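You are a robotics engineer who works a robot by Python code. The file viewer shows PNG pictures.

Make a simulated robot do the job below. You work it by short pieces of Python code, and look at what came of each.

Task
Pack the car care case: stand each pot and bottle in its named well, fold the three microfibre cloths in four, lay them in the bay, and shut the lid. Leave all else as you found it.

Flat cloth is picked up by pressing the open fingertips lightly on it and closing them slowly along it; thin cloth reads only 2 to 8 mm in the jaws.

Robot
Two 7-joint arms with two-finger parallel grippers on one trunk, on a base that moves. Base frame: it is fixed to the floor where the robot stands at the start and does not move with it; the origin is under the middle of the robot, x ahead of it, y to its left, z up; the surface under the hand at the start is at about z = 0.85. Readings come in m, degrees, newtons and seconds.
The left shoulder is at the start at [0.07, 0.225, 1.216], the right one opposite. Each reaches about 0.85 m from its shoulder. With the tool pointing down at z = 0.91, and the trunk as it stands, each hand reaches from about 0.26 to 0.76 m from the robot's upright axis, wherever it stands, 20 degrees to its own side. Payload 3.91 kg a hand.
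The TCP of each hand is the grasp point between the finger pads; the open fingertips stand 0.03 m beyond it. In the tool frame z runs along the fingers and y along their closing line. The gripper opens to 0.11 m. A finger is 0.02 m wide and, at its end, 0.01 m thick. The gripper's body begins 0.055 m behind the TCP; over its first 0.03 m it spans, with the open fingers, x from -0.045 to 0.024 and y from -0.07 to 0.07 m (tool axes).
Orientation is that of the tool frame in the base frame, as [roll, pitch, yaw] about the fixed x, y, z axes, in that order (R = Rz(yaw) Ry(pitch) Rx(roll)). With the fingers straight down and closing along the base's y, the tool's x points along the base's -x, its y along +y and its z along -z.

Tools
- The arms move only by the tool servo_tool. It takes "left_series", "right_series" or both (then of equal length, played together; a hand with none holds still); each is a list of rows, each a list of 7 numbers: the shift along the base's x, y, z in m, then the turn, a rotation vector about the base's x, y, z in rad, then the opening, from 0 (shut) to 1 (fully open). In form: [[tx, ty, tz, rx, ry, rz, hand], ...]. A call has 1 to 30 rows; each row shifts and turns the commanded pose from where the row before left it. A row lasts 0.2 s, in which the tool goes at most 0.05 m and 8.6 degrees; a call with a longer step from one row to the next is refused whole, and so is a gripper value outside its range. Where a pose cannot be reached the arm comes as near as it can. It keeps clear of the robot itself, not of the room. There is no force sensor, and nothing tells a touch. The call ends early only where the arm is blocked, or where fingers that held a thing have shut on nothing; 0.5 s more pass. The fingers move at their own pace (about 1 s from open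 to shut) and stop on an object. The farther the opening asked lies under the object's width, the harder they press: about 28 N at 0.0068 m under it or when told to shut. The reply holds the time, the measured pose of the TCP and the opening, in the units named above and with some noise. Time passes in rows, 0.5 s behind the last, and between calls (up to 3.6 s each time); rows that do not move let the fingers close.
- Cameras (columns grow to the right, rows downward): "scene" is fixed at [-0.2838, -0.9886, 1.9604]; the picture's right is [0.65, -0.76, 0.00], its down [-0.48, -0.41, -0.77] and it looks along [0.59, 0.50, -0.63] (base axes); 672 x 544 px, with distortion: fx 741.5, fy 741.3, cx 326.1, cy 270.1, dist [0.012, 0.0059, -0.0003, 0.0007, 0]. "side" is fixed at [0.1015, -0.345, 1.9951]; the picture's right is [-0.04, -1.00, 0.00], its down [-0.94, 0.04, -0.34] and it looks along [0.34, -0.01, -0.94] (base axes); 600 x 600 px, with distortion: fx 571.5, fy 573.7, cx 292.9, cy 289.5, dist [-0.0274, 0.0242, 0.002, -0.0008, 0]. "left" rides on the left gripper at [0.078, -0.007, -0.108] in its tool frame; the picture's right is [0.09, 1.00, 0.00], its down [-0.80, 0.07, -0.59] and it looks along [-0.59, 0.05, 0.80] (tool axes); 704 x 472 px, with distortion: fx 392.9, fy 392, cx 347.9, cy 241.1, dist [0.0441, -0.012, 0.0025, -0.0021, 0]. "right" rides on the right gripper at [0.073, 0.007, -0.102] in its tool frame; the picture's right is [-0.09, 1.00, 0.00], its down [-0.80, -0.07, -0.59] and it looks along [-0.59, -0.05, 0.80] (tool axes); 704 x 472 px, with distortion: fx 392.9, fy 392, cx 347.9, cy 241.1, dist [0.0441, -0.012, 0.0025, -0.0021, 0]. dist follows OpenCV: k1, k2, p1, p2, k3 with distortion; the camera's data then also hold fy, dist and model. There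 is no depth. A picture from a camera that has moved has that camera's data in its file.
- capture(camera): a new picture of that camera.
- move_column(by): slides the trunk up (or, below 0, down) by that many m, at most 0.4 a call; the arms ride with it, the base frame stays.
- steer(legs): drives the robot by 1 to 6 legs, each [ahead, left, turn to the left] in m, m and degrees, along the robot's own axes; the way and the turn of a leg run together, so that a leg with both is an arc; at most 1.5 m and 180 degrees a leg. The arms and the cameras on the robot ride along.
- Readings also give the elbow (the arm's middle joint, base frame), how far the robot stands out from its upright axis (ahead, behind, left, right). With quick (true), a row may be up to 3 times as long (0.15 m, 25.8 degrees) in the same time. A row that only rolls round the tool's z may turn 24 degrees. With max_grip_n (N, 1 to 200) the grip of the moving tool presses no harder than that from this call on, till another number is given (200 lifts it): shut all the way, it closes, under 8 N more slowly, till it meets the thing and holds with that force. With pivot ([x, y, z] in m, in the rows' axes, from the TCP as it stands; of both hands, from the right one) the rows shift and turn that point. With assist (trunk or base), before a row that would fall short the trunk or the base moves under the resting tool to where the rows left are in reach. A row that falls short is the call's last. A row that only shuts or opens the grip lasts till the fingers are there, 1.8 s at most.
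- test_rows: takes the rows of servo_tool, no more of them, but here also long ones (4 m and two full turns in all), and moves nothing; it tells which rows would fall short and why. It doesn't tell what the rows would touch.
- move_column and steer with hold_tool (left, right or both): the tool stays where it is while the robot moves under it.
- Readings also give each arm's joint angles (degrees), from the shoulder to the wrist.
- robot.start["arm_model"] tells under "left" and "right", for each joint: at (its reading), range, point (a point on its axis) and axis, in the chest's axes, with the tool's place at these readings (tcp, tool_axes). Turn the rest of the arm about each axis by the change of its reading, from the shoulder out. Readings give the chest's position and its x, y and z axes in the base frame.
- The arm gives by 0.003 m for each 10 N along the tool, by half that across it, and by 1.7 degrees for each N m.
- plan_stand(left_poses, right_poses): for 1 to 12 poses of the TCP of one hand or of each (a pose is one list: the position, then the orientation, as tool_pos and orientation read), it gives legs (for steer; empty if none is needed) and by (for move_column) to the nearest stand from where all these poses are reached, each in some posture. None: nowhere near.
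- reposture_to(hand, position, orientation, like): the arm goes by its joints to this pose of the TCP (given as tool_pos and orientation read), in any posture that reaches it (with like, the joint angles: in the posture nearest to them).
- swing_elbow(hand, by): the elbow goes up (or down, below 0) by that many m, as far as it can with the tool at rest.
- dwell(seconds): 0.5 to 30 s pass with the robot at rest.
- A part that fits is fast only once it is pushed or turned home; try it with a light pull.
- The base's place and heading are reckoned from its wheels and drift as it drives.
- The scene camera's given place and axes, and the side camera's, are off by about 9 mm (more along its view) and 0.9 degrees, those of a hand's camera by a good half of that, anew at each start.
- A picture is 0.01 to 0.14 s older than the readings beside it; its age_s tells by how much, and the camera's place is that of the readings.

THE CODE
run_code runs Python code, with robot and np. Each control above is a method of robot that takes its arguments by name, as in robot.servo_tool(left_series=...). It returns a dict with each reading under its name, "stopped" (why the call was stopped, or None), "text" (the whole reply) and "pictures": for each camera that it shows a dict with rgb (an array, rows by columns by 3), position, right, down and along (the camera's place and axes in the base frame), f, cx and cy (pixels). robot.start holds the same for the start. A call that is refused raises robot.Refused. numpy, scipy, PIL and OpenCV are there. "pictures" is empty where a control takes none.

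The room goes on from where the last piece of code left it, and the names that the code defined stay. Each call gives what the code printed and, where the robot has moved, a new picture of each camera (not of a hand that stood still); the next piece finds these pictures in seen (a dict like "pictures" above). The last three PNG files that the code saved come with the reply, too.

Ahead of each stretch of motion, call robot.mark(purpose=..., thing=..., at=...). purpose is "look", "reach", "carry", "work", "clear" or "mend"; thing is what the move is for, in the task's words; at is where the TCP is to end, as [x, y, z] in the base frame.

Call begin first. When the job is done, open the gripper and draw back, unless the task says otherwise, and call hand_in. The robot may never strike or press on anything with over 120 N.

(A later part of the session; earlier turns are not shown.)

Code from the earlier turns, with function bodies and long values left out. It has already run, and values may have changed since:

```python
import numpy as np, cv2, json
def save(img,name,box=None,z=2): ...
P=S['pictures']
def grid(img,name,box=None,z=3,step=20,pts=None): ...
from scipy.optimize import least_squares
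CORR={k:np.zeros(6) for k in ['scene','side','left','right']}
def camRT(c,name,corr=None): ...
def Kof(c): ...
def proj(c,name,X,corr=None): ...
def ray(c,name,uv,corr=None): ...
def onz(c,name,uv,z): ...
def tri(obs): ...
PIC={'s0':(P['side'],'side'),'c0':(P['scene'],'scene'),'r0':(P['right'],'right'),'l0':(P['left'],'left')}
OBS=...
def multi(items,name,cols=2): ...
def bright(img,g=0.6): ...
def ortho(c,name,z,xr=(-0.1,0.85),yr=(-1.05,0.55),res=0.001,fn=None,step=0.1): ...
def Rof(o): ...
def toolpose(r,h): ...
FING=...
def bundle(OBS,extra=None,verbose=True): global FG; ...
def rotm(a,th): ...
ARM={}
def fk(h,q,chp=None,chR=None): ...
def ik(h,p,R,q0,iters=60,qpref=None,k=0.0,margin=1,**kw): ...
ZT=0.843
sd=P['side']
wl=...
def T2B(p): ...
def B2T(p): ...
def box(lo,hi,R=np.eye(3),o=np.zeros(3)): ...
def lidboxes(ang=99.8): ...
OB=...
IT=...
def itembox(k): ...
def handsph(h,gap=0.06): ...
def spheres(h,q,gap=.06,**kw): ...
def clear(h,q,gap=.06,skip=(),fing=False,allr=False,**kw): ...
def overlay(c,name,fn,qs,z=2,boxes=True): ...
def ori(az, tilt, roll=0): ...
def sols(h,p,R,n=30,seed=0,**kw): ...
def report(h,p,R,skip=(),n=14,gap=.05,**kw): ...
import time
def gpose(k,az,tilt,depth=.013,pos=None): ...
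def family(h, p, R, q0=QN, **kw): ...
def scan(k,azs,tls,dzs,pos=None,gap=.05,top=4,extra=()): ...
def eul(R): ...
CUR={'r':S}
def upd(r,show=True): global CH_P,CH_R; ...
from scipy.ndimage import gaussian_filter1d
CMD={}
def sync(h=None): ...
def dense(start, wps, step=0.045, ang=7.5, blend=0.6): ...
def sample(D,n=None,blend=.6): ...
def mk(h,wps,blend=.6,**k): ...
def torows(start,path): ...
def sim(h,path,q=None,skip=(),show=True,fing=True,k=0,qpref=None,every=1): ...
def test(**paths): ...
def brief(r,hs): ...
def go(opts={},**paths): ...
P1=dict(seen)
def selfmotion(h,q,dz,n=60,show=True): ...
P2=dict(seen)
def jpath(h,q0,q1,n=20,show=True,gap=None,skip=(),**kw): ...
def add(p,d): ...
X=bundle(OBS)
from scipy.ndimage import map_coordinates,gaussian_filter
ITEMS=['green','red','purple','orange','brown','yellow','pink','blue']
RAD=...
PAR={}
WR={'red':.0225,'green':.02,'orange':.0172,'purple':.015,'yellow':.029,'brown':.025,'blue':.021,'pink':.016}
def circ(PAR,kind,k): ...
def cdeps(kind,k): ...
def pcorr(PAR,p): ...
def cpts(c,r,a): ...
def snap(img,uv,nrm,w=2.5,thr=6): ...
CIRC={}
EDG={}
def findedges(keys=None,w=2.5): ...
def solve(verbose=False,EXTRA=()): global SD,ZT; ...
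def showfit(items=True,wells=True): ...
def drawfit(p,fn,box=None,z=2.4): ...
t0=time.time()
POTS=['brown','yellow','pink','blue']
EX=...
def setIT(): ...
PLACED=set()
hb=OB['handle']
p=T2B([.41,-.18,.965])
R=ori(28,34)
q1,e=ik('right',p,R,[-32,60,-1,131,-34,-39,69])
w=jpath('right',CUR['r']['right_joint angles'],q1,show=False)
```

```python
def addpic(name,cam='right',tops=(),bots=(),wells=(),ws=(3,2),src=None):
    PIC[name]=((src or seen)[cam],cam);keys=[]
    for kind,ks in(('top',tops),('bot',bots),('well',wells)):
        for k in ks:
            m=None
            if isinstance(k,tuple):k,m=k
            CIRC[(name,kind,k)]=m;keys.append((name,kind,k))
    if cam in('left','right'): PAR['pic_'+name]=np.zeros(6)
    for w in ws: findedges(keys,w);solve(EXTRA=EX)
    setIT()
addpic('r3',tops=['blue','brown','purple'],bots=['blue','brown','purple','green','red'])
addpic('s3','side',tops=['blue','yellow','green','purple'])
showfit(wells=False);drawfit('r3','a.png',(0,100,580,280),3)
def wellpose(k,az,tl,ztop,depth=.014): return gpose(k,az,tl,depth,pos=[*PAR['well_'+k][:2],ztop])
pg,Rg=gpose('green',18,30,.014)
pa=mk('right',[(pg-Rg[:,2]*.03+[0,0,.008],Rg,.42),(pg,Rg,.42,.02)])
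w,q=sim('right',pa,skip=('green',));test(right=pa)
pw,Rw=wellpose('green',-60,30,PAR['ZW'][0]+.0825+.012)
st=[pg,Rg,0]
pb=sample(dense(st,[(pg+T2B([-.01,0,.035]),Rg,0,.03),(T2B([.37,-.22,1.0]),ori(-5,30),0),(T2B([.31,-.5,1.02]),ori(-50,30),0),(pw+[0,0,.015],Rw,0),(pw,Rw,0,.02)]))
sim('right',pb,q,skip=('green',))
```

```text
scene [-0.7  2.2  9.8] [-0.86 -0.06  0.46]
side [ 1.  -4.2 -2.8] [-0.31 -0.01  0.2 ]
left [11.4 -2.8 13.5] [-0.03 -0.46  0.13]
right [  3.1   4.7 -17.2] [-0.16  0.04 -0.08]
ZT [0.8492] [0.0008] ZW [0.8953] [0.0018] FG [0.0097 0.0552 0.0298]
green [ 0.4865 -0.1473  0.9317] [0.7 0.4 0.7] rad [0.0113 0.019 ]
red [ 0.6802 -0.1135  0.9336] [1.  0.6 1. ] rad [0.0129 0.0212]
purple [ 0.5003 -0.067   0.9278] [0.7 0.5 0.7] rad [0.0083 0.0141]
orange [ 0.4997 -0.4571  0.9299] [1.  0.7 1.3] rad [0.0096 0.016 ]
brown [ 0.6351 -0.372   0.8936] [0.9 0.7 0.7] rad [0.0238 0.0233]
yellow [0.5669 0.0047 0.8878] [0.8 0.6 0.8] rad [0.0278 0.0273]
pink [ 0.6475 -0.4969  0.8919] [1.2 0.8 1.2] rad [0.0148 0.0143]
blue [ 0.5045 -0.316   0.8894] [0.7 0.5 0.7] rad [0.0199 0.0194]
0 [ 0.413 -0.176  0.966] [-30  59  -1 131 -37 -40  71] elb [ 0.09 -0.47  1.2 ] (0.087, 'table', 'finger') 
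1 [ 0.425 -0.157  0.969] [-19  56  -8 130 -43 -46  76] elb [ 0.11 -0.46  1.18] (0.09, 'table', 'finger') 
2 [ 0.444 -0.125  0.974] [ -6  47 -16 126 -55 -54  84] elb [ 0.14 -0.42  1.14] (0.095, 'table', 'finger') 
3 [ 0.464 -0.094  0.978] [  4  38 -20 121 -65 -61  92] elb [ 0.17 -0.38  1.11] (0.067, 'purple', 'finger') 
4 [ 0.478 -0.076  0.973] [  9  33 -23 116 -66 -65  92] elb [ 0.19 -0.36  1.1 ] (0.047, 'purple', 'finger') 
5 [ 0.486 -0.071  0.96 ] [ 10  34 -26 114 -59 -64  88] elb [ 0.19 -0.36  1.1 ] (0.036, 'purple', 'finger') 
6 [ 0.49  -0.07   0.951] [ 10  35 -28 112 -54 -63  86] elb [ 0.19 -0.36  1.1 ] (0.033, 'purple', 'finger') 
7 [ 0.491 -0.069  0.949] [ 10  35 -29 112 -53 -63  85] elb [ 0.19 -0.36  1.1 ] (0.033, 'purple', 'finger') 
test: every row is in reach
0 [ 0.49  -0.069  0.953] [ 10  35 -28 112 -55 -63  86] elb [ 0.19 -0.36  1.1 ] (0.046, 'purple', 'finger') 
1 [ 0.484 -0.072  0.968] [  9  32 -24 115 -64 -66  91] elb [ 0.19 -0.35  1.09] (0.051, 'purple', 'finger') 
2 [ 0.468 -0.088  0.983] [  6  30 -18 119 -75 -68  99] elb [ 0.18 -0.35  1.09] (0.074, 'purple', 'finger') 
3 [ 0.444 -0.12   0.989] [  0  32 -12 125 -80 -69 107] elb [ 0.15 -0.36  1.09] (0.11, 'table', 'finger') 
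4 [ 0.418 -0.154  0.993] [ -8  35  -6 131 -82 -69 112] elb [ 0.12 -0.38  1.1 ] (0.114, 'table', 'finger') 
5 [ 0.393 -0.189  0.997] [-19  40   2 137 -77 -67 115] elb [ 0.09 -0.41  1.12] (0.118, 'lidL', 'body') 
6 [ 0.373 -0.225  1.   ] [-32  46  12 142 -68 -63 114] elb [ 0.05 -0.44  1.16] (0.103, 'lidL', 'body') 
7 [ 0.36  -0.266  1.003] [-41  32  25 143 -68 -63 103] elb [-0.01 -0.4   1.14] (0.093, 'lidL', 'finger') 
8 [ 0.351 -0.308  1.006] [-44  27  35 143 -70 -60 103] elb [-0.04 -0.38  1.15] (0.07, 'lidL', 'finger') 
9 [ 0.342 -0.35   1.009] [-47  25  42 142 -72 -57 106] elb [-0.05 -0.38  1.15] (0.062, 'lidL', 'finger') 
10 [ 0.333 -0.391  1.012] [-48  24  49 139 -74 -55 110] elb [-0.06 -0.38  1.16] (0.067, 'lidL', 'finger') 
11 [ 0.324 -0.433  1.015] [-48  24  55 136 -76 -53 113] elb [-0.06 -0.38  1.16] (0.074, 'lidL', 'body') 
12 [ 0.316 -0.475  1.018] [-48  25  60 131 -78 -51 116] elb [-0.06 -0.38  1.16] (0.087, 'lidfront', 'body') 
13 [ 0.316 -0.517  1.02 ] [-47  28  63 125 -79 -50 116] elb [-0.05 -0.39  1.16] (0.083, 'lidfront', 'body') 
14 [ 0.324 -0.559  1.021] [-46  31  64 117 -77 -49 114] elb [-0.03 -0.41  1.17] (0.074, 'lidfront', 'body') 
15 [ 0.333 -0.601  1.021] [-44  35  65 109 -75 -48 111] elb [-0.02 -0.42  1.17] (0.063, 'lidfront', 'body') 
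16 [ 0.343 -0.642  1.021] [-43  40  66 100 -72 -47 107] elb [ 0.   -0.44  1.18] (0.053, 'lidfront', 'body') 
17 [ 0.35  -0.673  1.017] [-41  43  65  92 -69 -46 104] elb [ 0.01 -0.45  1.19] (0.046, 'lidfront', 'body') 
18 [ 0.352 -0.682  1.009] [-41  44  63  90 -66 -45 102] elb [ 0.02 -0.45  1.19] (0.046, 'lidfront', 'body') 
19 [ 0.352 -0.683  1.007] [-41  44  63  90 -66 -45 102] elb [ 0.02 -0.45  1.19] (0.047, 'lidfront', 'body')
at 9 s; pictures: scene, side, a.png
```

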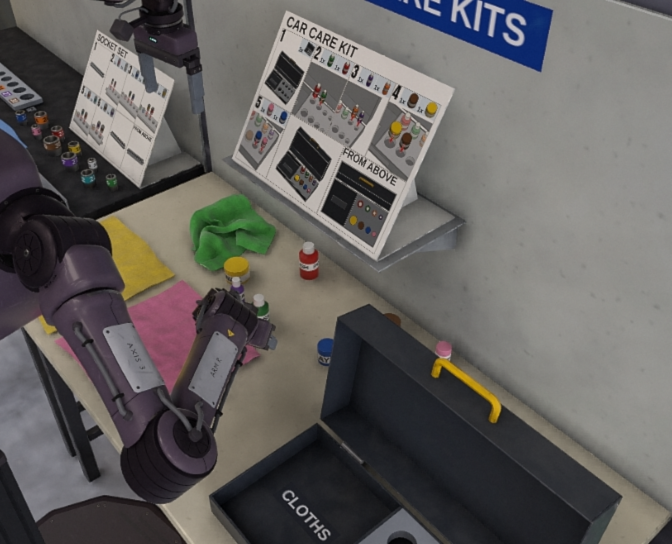

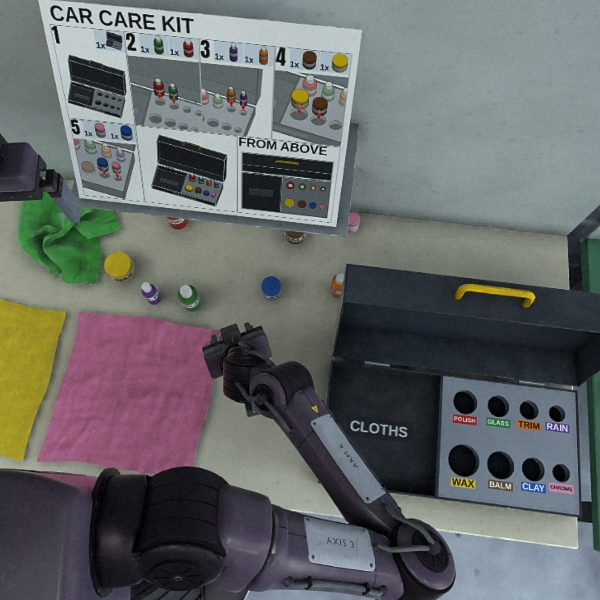

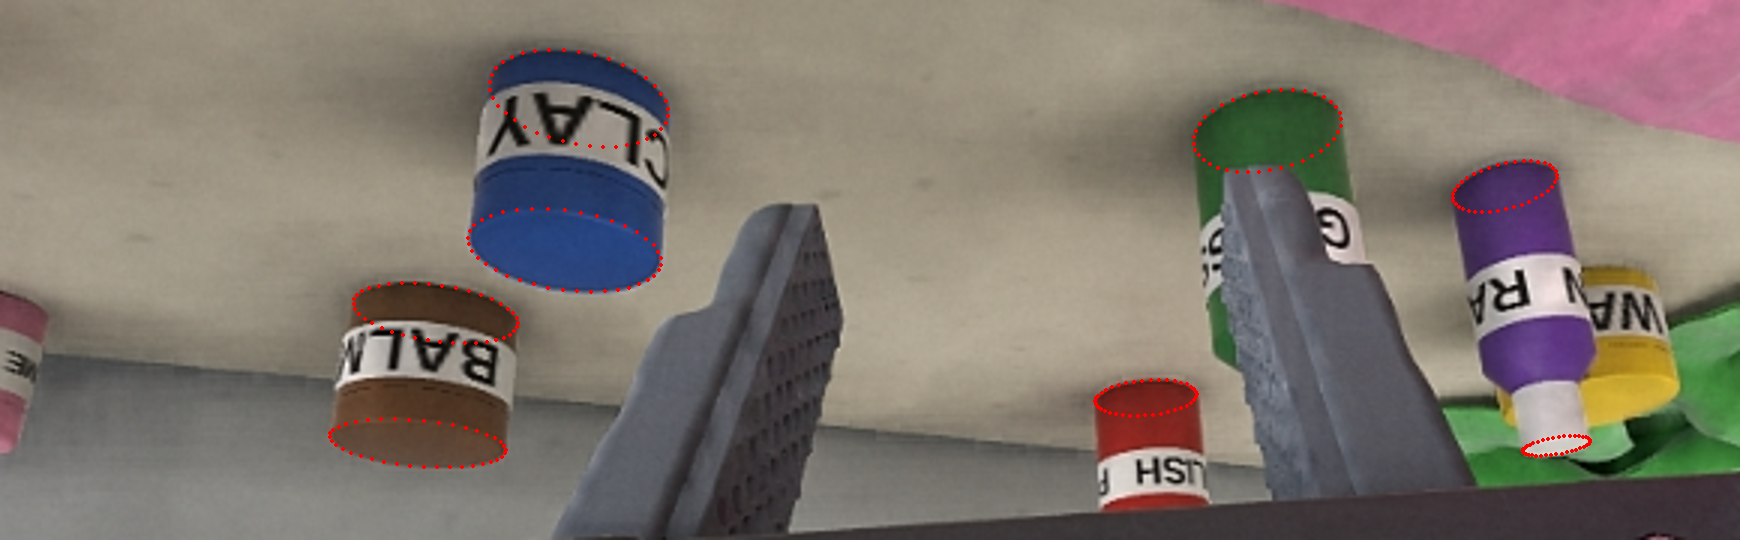

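```python
robot.mark(purpose='reach',thing='green GLASS bottle',at=pg.tolist())
r=go(right=pa)
def grip(h,g,n=1,**o):
    hs=[h] if isinstance(h,str) else h
    return go(o,**{k:[[CMD[k][0],CMD[k][1],g]]*n for k in hs})
```

```text
right T [ 0.4915 -0.0691  0.9484] err mm [ 0.6  0.1 -0.3] deg 0.1 gap 0.0453 q [  9  35 -28 113 -53 -64  84] elb [ 0.19 -0.36  1.1 ] (0.066, 'green', 'body')
t 10.9 chest [0.0043, -0.0015, 1.3455] stopped None {"right joints allow a turn about the tool's z of": [210.0, -320.0]}
at 11 s; pictures: scene, right, side
```

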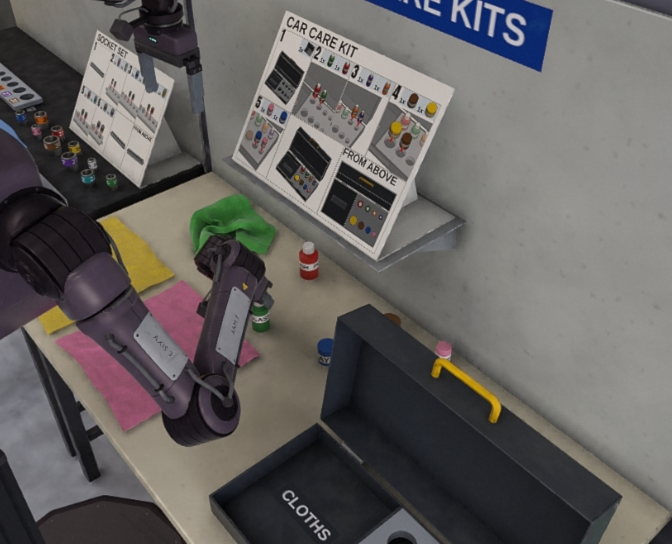

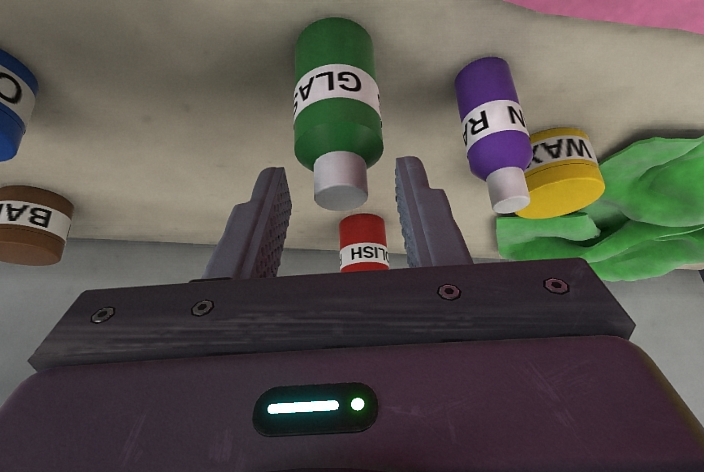

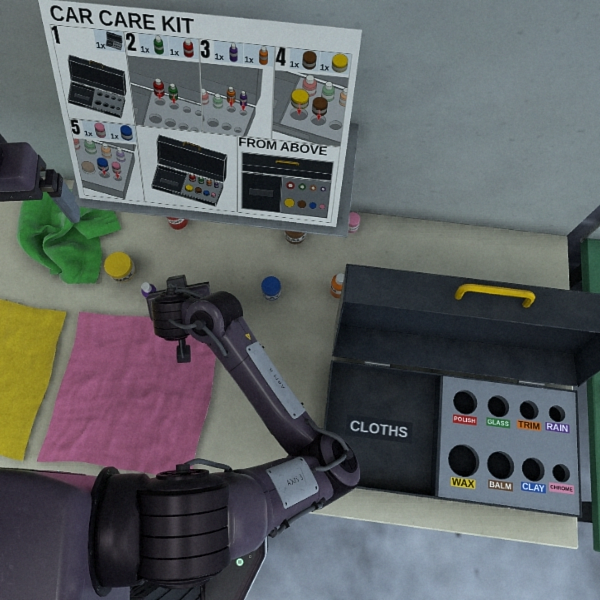

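```python
addpic('r4',tops=['green','purple',('yellow',lambda x,y:x>533),'brown'],bots=['green','purple',('yellow',lambda x,y:x>533),'red','brown'])
showfit(wells=False)
r=grip('right',0,max_grip_n=22)
def margin(h,q):
    rg=ARM[h]['rng'];return np.minimum(q-rg[:,0],rg[:,1]-q)
def loadclear(p,R,load,skip=()):
    # load: spheres in tool frame
    Sp=np.c_[load[:,:3]@R.T+p,load[:,3]];out=(9,)
    for n,(c,Rb,e) in list(OB.items())+[(k,itembox(k)) for k in IT]:
        if n in skip: continue
        d=np.abs((Sp[:,:3]-c)@Rb)-e;dd=np.linalg.norm(np.maximum(d,0),axis=1)+np.minimum(d.max(1),0)-Sp[:,3]
        out=min(out,(round(float(dd.min()),3),n,'load'))
    return out
def mkload(k,p,R):
    x,y,z=PAR[k];r=PAR['rad_'+k][1];L=[]
    for zz in (ZT+.004,(ZT+z)/2):
        for a in np.linspace(0,6.28,8,endpoint=False): L.append([*((np.array([x+(r-.004)*np.cos(a),y+(r-.004)*np.sin(a),zz])-p)@R),.004])
    return np.array(L)
def evalpath(h,path,q,skip=(),load=None,ends=(2,2),want=.035,qend=None):
    q=np.array(q,float);c=0;wc=(9,);wm=99;L=0;pp=None;n=len(path)
    for i,(p,R,g) in enumerate(path):
        q0=q;q,e=ik(h,p,R,q,iters=8);cl=clear(h,q,max(g*.11,.03),skip,ends[0]<=i<n-ends[1]);m=margin(h,q).min()
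        if load is not None and ends[0]<=i<n-ends[1]:
            lc=loadclear(p,R,load,skip);cl=min(cl,(lc[0]+.012,)+lc[1:])
        c+=max(0,want-cl[0])**2*3e4+max(0,9-m)**2*.05+e*500+np.abs(q-q0).max()**2*.001;wc=min(wc,cl);wm=min(wm,m)
    if qend is not None: c+=qend(q)
    return c+n*.5,wc,round(float(wm),1),q
def optpath(h,start,q,pre,vias,post,tl,g,skip=(),load=None,iters=150,seed=0,**k):
    # vias: [u,v,z,az,(tilt)]
    rs=np.random.RandomState(seed);V=np.array(vias,float)
    def build(V): return sample(dense(start,list(pre)+[(T2B(v[:3]),ori(v[3],tl if tl is not None else v[4]),g) for v in V]+list(post)))
    best=evalpath(h,build(V),q,skip,load,**k);sg=np.array([.02,.025,.012,9,5])[:V.shape[1]]
    for it in range(iters):
        W=V+rs.randn(*V.shape)*sg*(rs.rand(*V.shape)<.45)*(1 if it<iters*.6 else .45)
        e=evalpath(h,build(W),q,skip,load,**k)
        if e[0]<best[0]:best=e;V=W
    print('vias',V.round(3).tolist(),'cost %.1f'%best[0],best[1],'joint margin',best[2],'q end',best[3].round())
    return build(V),best[3]
t0=time.time()
load=mkload('green',pg,Rg);HG=PAR['green'][2]-ZT
pw,Rw=wellpose('green',-65,30,PAR['ZW'][0]+HG+.012)
pb,qe=optpath('right',CMD['right'],r['right_joint angles'],[(pg+T2B([-.004,0,.025]),Rg,0,.03)],[[.39,-.2,1.0,-20],[.32,-.45,1.02,-55]],[(pw+[0,0,.012],Rw,0),(pw,Rw,0,.02)],30,0,('green',),load,ends=(3,4))
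print(time.time()-t0);sim('right',pb,skip=('green',),every=2);test(right=pb)
```

```text
scene [-0.8  2.3  8.9] [-0.86 -0.05  0.47]
side [ 1.1 -4.2 -3.4] [-0.32 -0.    0.21]
left [11.4 -2.8 13.4] [-0.03 -0.48  0.13]
right [  3.1   4.7 -17.5] [-0.17  0.02 -0.07]
ZT [0.849] [0.0007] ZW [0.8952] [0.0017] FG [0.0097 0.0552 0.0297]
green [ 0.4867 -0.1474  0.9317] [0.7 0.4 0.6] rad [0.0111 0.0191]
red [ 0.6803 -0.1136  0.9335] [0.9 0.6 0.9] rad [0.0129 0.0211]
purple [ 0.5005 -0.067   0.9275] [0.7 0.4 0.6] rad [0.0083 0.0141]
orange [ 0.4996 -0.4574  0.9298] [1.  0.6 1.3] rad [0.0096 0.016 ]
brown [ 0.6351 -0.3722  0.8935] [0.8 0.6 0.7] rad [0.0238 0.0233]
yellow [0.567  0.0046 0.8877] [0.8 0.5 0.7] rad [0.0278 0.0273]
pink [ 0.6476 -0.4972  0.8917] [1.1 0.7 1.1] rad [0.0148 0.0143]
blue [ 0.5045 -0.3162  0.8892] [0.7 0.4 0.7] rad [0.0199 0.0194]
right T [ 0.4914 -0.0695  0.9489] err mm [ 0.4 -0.3  0.2] deg 0.4 gap 0.0214 q [  9  35 -28 113 -53 -63  84] elb [ 0.19 -0.36  1.1 ] (0.066, 'green', 'body')
t 12.3 chest [0.0038, -0.0016, 1.3456] stopped None {"right joints allow a turn about the tool's z of": [210.0, -320.0]}
vias [[0.416, -0.199, 0.99, -40.748], [0.337, -0.403, 1.026, -77.653]] cost 12.9 (0.035, 'bayL', 'load') joint margin 7.0 q end [ -5.  22.  74.  93. -49. -78.  53.]
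7.018566131591797
0 [ 0.49  -0.069  0.953] [  9  34 -27 112 -55 -64  85] elb [ 0.19 -0.36  1.1 ] (0.046, 'purple', 'finger') 
2 [ 0.478 -0.085  0.975] [  6  29 -19 117 -68 -72  96] elb [ 0.17 -0.34  1.08] (0.068, 'purple', 'finger') 
4 [ 0.46  -0.118  0.98 ] [ -2  22 -10 121 -73 -83 104] elb [ 0.14 -0.31  1.07] (0.101, 'table', 'finger') 
6 [ 0.442 -0.151  0.984] [ -8  16  -4 124 -70 -93 108] elb [ 0.1  -0.29  1.06] (0.105, 'table', 'finger') 
8 [ 0.424 -0.184  0.988] [ -12   13    0  127  -65 -100  112] elb [ 0.08 -0.28  1.06] (0.109, 'table', 'finger') 
10 [ 0.399 -0.242  0.998] [ -19    9   10  132  -61 -103  111] elb [ 0.04 -0.27  1.06] (0.1, 'lidL', 'finger') 
12 [ 0.368 -0.324  1.012] [ -23    3   27  137  -56 -103  104] elb [ 0.01 -0.25  1.06] (0.046, 'lidL', 'finger') 
14 [ 0.341 -0.408  1.025] [ -20   -3   44  136  -50 -101   93] elb [ 0.02 -0.23  1.06] (0.038, 'lidL', 'body') 
16 [ 0.343 -0.496  1.024] [-12  -1  59 127 -49 -94  74] elb [ 0.06 -0.23  1.05] (0.043, 'lidfront', 'body') 
18 [ 0.347 -0.585  1.022] [ -4   7  70 113 -50 -89  61] elb [ 0.1  -0.27  1.05] (0.041, 'lidfront', 'body') 
20 [ 0.352 -0.667  1.017] [ -3  19  75  97 -51 -81  54] elb [ 0.12 -0.33  1.07] (0.04, 'lidfront', 'body') 
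22 [ 0.353 -0.682  1.007] [ -5  22  74  93 -49 -78  53] elb [ 0.11 -0.34  1.07] (0.042, 'lidfront', 'body') 
test: every row is in reach
at 12 s; pictures: scene, right, side
```

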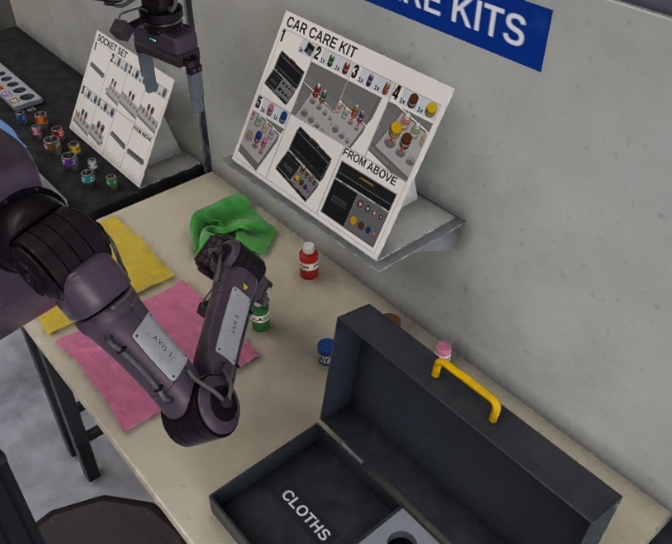

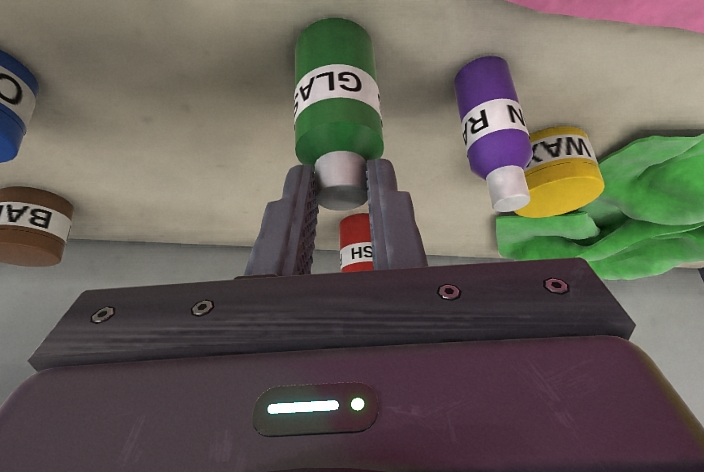

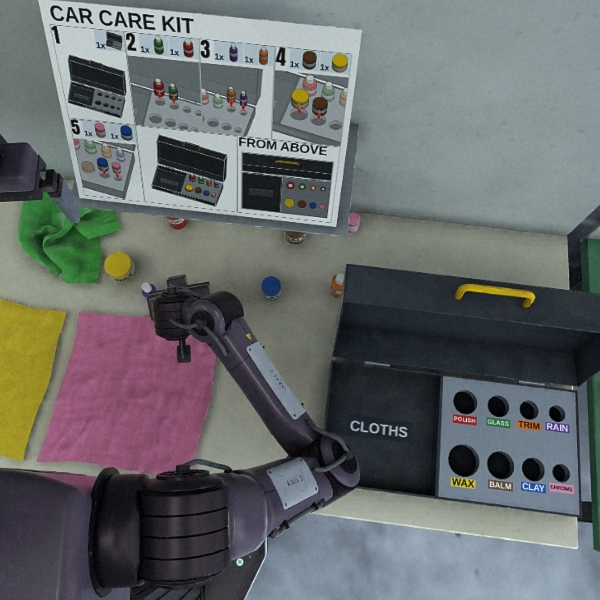

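```python
PG={'green':(dict(seen),toolpose(CUR['r'],'right'))}
robot.mark(purpose='carry',thing='green GLASS bottle',at=(pw-[0,0,.05]).tolist())
r=go(right=pb)
```

```text
right T [ 0.3531 -0.6823  1.0066] err mm [ 0.4  0.1 -0.3] deg 0.4 gap 0.0214 q [ -4  21  74  94 -47 -79  50] elb [ 0.11 -0.33  1.07] (0.044, 'lidfront', 'body')
t 17.3 chest [0.0034, -0.0031, 1.345] stopped None {"right joints allow a turn about the tool's z of": [350.0, -290.0]}
at 17 s; pictures: scene, right, side
```

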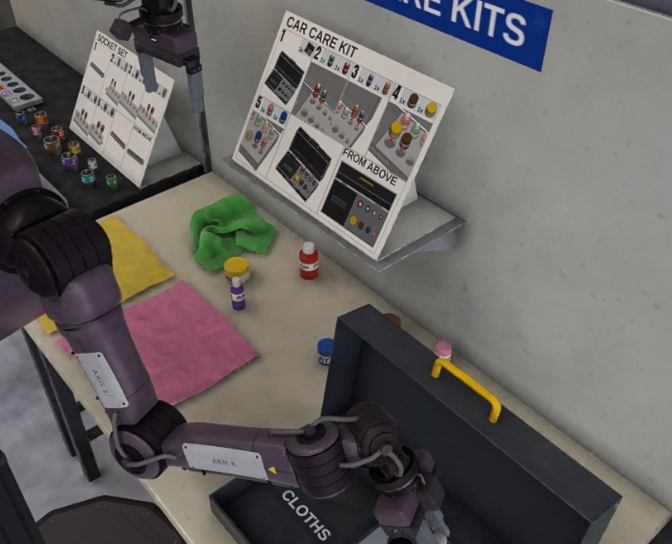

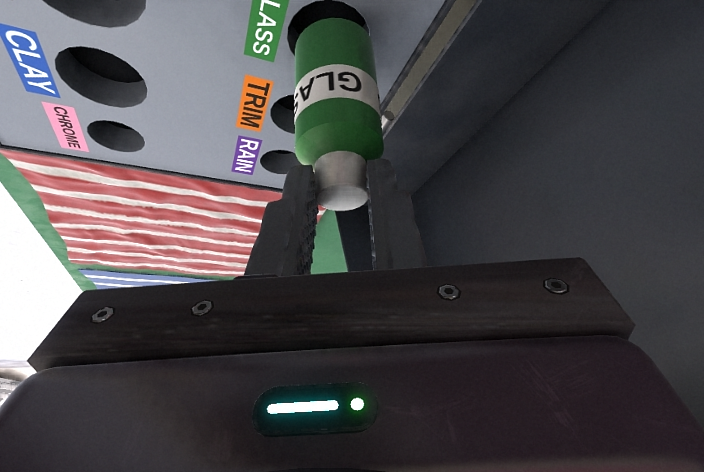

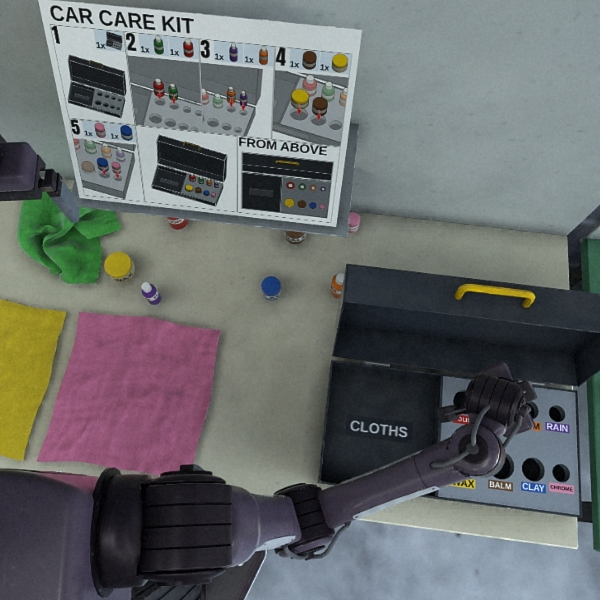

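```python
PIC['r5']=(seen['right'],'right');PAR['pic_r5']=np.zeros(6)
pts=np.concatenate([proj(*PIC['r5'],cpts(*circ(PAR,'well',k),np.linspace(0,6.28,40))) for k in ['green','orange','purple','brown','blue','pink']])
grid(bright(seen['right']['rgb'],.7),'a.png',(20,0,420,200),4,0,pts)
```

```text
at 17 s; pictures: a.png
```

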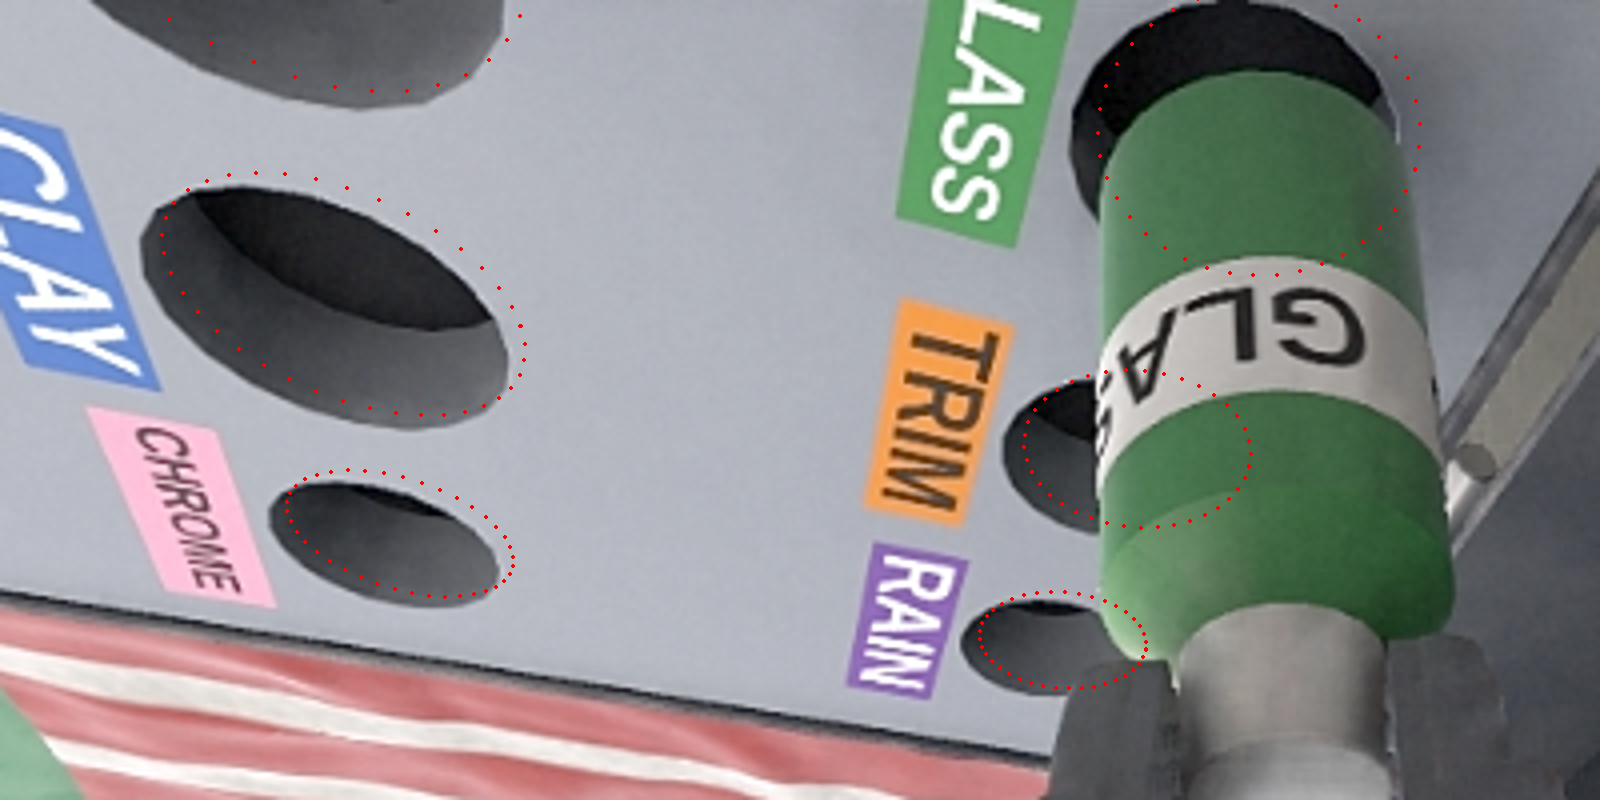

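```python
d=onz(*PIC['r5'],(115.8,135.8),PAR['ZW'][0])[:2]-PAR['well_pink'][:2];print(d)
for k in ITEMS: PAR['well_'+k][:2]+=d
addpic('r5',wells=[('green',lambda x,y:(y<23)|((x<294)&(y<55))),('orange',lambda x,y:x<292),('purple',lambda x,y:(x<293)&(y<165)|(x<283)),'brown','blue','pink'],ws=(4,2.5,1.5))
showfit(items=False)
drawfit('r5','a.png',(20,0,420,200),4)
def heldfit(c,k,p,R,init,mask=None,fn=None,masktop=None,w0=4):
    # init: (foot centre in tool frame, axis in tool frame); foot slides across the axis, top too
    b0,ax=init;H=PAR[k][2]-ZT;rt,rb=PAR['rad_'+k];e1=np.cross([0,1.,0],ax);e1/=np.linalg.norm(e1);e2=np.cross(ax,e1)
    def rings(v,ab,at):
        b=b0+v[0]*e1+v[1]*e2+v[4]*ax;t=b0+H*ax+v[2]*e1+v[3]*e2+v[4]*ax;n=(t-b)/np.linalg.norm(t-b);f1=np.cross([0,1.,0],n);f1/=np.linalg.norm(f1);f2=np.cross(n,f1)
        f=lambda cc,r,a:proj(c,'right',p+(cc+r*(np.outer(np.cos(a),f1)+np.outer(np.sin(a),f2)))@R.T)
        return f(b,rb,ab),f(t,rt,at),b,n
    cam=(camRT(c,'right')[1]-p)@R-b0;a0=np.arctan2(cam@e2,cam@e1);ab=a0+np.linspace(-1.35,1.35,40);at=np.linspace(0,6.28,48);v=np.zeros(5)
    for w in(w0,2,1.5):
        U=rings(v,ab,at)[:2];U2=rings(v,ab+.01,at+.01)[:2];E=[]
        for u,u2,m in zip(U,U2,(mask,masktop)):
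            tg=u2-u;tg/=np.linalg.norm(tg,axis=1,keepdims=True);nr=np.c_[tg[:,1],-tg[:,0]];e,ok=snap(c['rgb'],u,nr,w,3)
            if m is not None: ok&=m(u[:,0],u[:,1])
            E.append((e,nr,ok))
        def res(v):
            U=rings(v,ab,at)[:2];return np.r_[np.concatenate([((u-e)*nr).sum(1)[ok]/.5 for u,(e,nr,ok) in zip(U,E)]),v[:4]/.003,v[4]/.0004,(v[:2]-v[2:4])/(H*.03)]
        v=least_squares(res,v,loss='cauchy',x_scale=.001).x
    U=rings(v,ab,at)
    if fn:
        pts=np.r_[U[0],U[1]];lo=pts.min(0)-40;hi=pts.max(0)+40;grid(bright(c['rgb'],.7),fn,(max(0,int(lo[0])),max(0,int(lo[1])),int(hi[0]),int(hi[1])),5,0,pts)
    print('held shift mm',(v*1000).round(2),'tilt from upright %.2f'%np.degrees(np.arccos((R@U[3])[2])),'n',[int(e[2].sum()) for e in E])
    return U[2],U[3]
def init_held(k):
    p,R=PG[k][1];return (np.r_[PAR[k][:2],ZT]-p)@R,R[2].copy()
p,R=toolpose(CUR['r'],'right')
hb0=heldfit(PG['green'][0]['right'],'green',*PG['green'][1],init_held('green'))
hb=heldfit(seen['right'],'green',p,R,init_held('green'),fn='b.png')
print('foot',p+R@hb[0],'well',PAR['well_green'],PAR['pic_r5'])
```

```text
[-0.0035 -0.0027]
scene [-1.7  1.1  6.3] [-0.92 -0.02  0.57]
side [-1.1 -6.  -6.1] [-0.45  0.14  0.31]
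left [11.6 -2.6 12.8] [ 0.02 -0.53  0.18]
right [  3.3   4.9 -18.5] [-0.13 -0.05 -0.01]
ZT [0.8492] [0.0007] ZW [0.896] [0.0011] FG [0.0097 0.0555 0.0297]
green well [ 0.2363 -0.7454  0.0206] [0.6 0.9 0.2]
red well [ 0.2472 -0.6827  0.0227] [0.7 0.8 0.3]
purple well [ 0.2171 -0.8562  0.0156] [0.7 1.2 0.2]
orange well [ 0.2262 -0.8034  0.018 ] [0.7 1.1 0.2]
brown well [ 0.1289 -0.7324  0.0251] [0.7 0.9 0.2]
yellow well [ 0.1405 -0.6645  0.0289] [0.7 0.8 0.3]
pink well [ 0.1097 -0.8429  0.0162] [0.8 1.2 0.1]
blue well [ 0.1185 -0.792   0.0212] [0.7 1.  0.1]
held shift mm [ 0.74  0.03  1.95 -0.15 -1.1 ] tilt from upright 0.85 n [39, 45]
held shift mm [ 0.96  0.09  1.33 -0.2  -0.46] tilt from upright 0.67 n [39, 41]
foot [ 0.2383 -0.7445  0.9064] well [ 0.2363 -0.7454  0.0206] [ 0.0003 -0.0001 -0.      0.0002  0.0004  0.0013]
at 17 s; pictures: a.png, b.png
```

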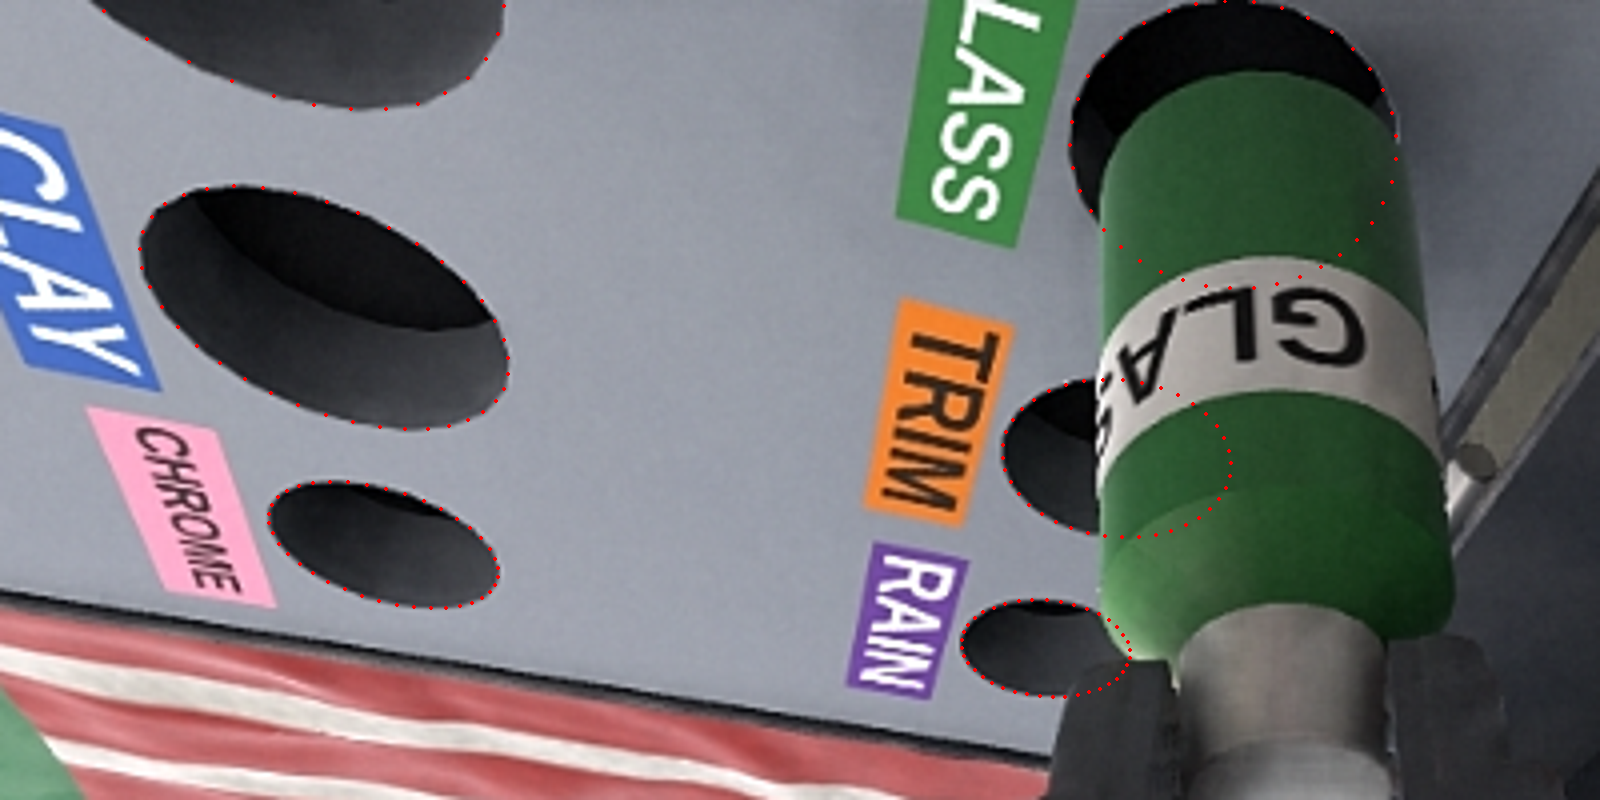

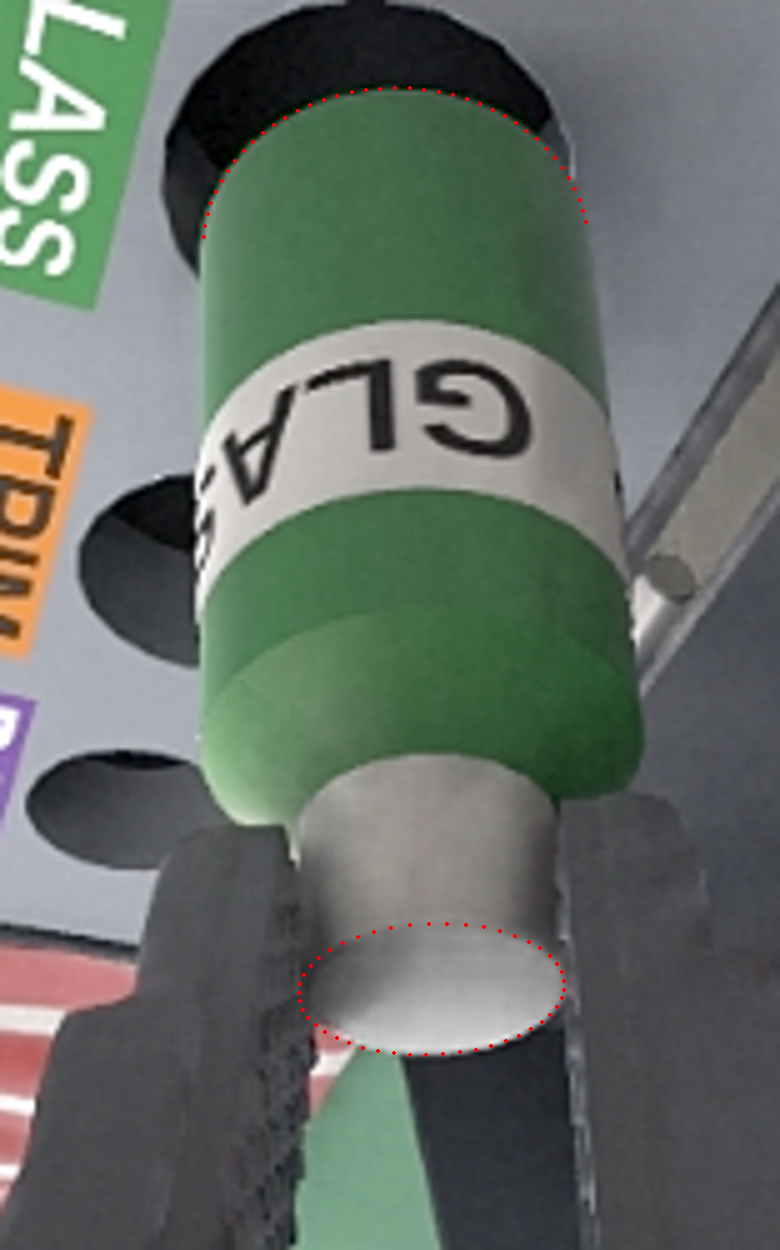

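```python
multi([(bright(P['side']['rgb']),(340,410,420,445),10,10),(bright(P['scene']['rgb']),(270,480,340,544),10,10)],'a.png')
def shift(h,d,g=None,sp=.02): return (CMD[h][0]+np.array(d),CMD[h][1],CMD[h][2] if g is None else g,sp)
foot=p+R@hb[0];dx=PAR['well_green'][:2]-foot[:2]+[-.0002,0]
pa=mk('right',[shift('right',[*dx,-.005],sp=.006),shift('right',[*dx,PAR['ZW'][0]-.004-foot[2]],sp=.006)],blend=.3);print(len(pa))
r=go(right=pa)
```

```text
4
right T [ 0.3508 -0.6839  0.992 ] err mm [ 0.1 -0.1 -0.4] deg 0.4 gap 0.0214 q [ -6  20  73  93 -45 -76  51] elb [ 0.1  -0.34  1.07] (0.05, 'lidfront', 'body')
t 18.8 chest [0.0032, -0.0034, 1.345] stopped None {"right joints allow a turn about the tool's z of": [360.0, -290.0]}
at 19 s; pictures: scene, right, side, a.png
```

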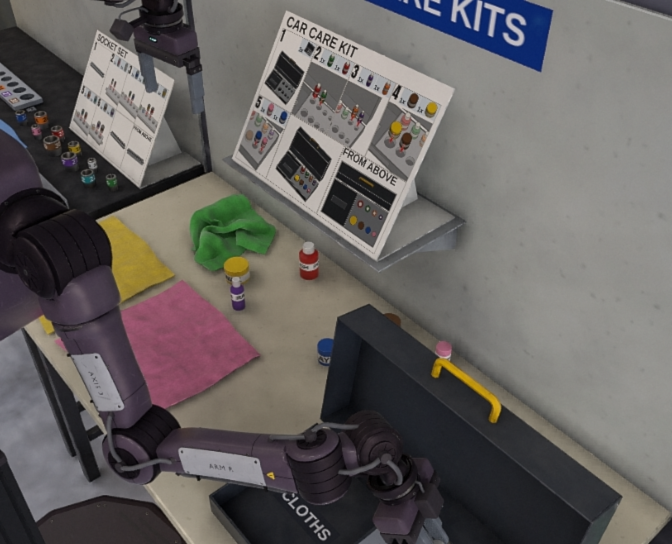

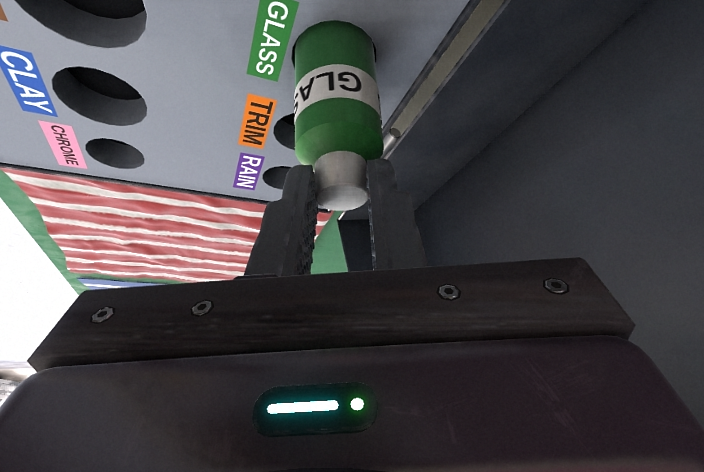

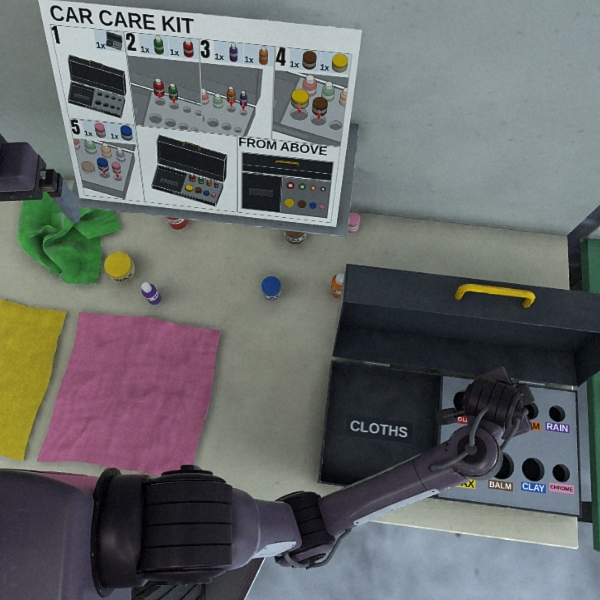

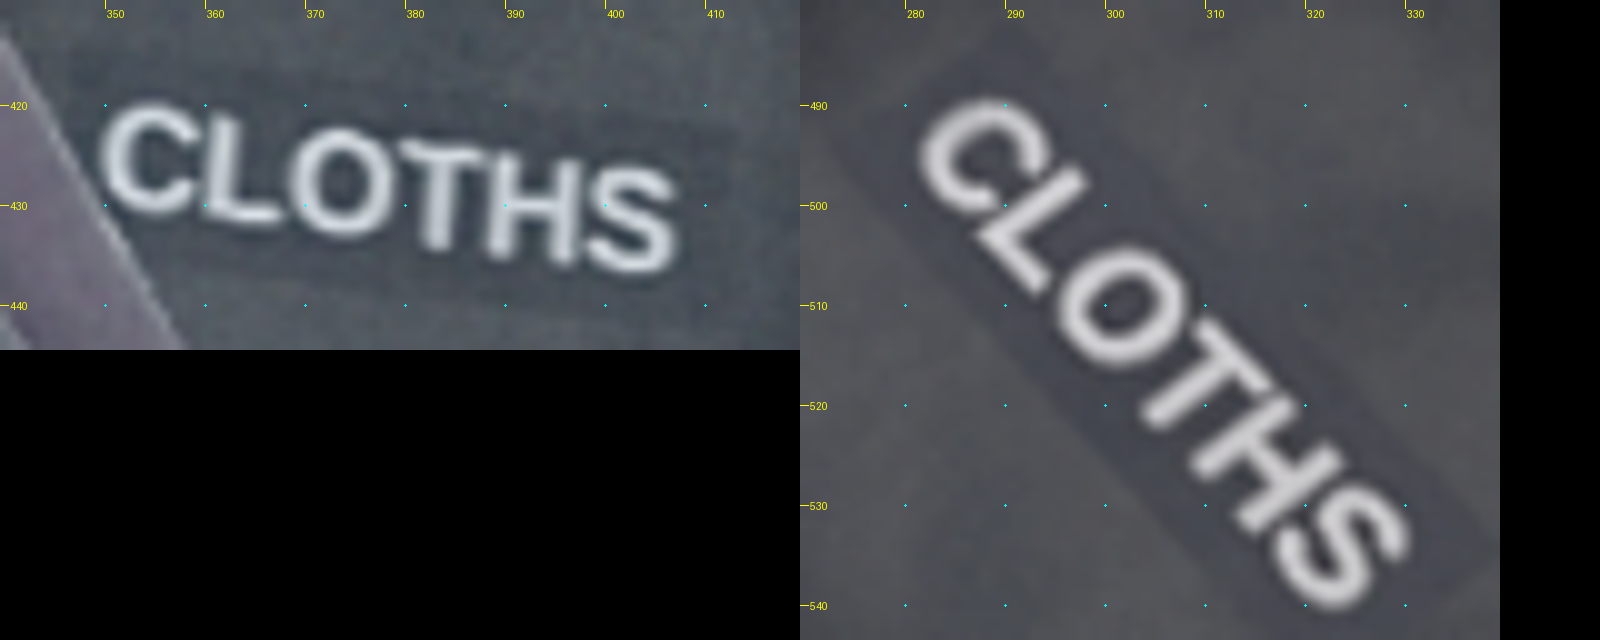

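```python
OBS['O']={'s0':(373.7,427.7),'c0':(301.6,510.1)};OBS['H']={'s0':(392.8,430.1),'c0':(316,525.8)}
addpic('r6',wells=[('orange',lambda x,y:x<292),('purple',lambda x,y:x<283),'brown','blue','pink'],ws=(2.5,1.5))
print(PAR['O'],PAR['H'],PAR['ZT'],PAR['ZW'])
ZF=min(max(PAR['O'][2],ZT+.003),ZT+.007);print(ZF)
p,R=toolpose(CUR['r'],'right');foot=p+R@hb[0]
pa=mk('right',[shift('right',[0,0,ZF+.008-foot[2]],sp=.018),shift('right',[0,0,ZF+.0012-foot[2]],sp=.007)],blend=.3)
r=go(right=pa)
```

```text
[ 0.2102 -0.5081  0.8563] [ 0.2038 -0.5451  0.8563] [0.8492] [0.8961]
0.8562428551361214
right T [ 0.3507 -0.6837  0.9737] err mm [ 0.   0.1 15.6] deg 1.4 gap 0.0217 q [-11  21  69  91 -39 -70  51] elb [ 0.08 -0.34  1.08] (0.06, 'lidfront', 'body')
t 20.1 chest [0.001, 0.0016, 1.3453] stopped None {"right joints allow a turn about the tool's z of": [360.0, -290.0]}
!!! time: 20.1
left_tool_pos: [0.4424, -0.0214, 1.3817]
left_orientation: [-180.0, -0.1, 180.0]
left_finger_gap: 0.11
left_joint angles: [163.6, -4.7, -136.2, 86.4, -35.3, 76.2, -171.0]
left_elbow: [0.168, 0.187, 1.627]
right_tool_pos: [0.233, -0.7322, 0.9737]
right_orientation: [-179.8, 31.4, 105.6]
right_finger_gap: 0.0217
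right_joint angles: [-11.1, 20.8, 69.1, 90.9, -39.4, -70.2, 51.2]
right_elbow: [0.024, -0.349, 1.075]
right joints allow a turn about the tool's z of: [360.0, -290.0]
trunk travel left (down, up): [-0.841, 0.099]
robot x, y, heading: [0.0004, 0.0034, 0.3]
stands out: [0.49, 0.26, 0.29, 0.76]
chest position: [0.001, 0.0016, 1.3453]
chest axes: [[1.0, -0.0002, -0.0007], [0.0002, 1.0, -0.0013], [0.0007, 0.0013, 1.0]]
Traceback (most recent call last):
  File "code33", line 8, in <module>
    r=go(right=pa)
  File "code16", line 55, in go
    brief(r,paths);print('!!!',r['text']);[sync(h) for h in paths];raise RuntimeError('move fell short')
                                                                   ^^^^^^^^^^^^^^^^^^^^^^^^^^^^^^^^^^^^^
RuntimeError: move fell short
at 20 s; pictures: scene, right, left, side
```

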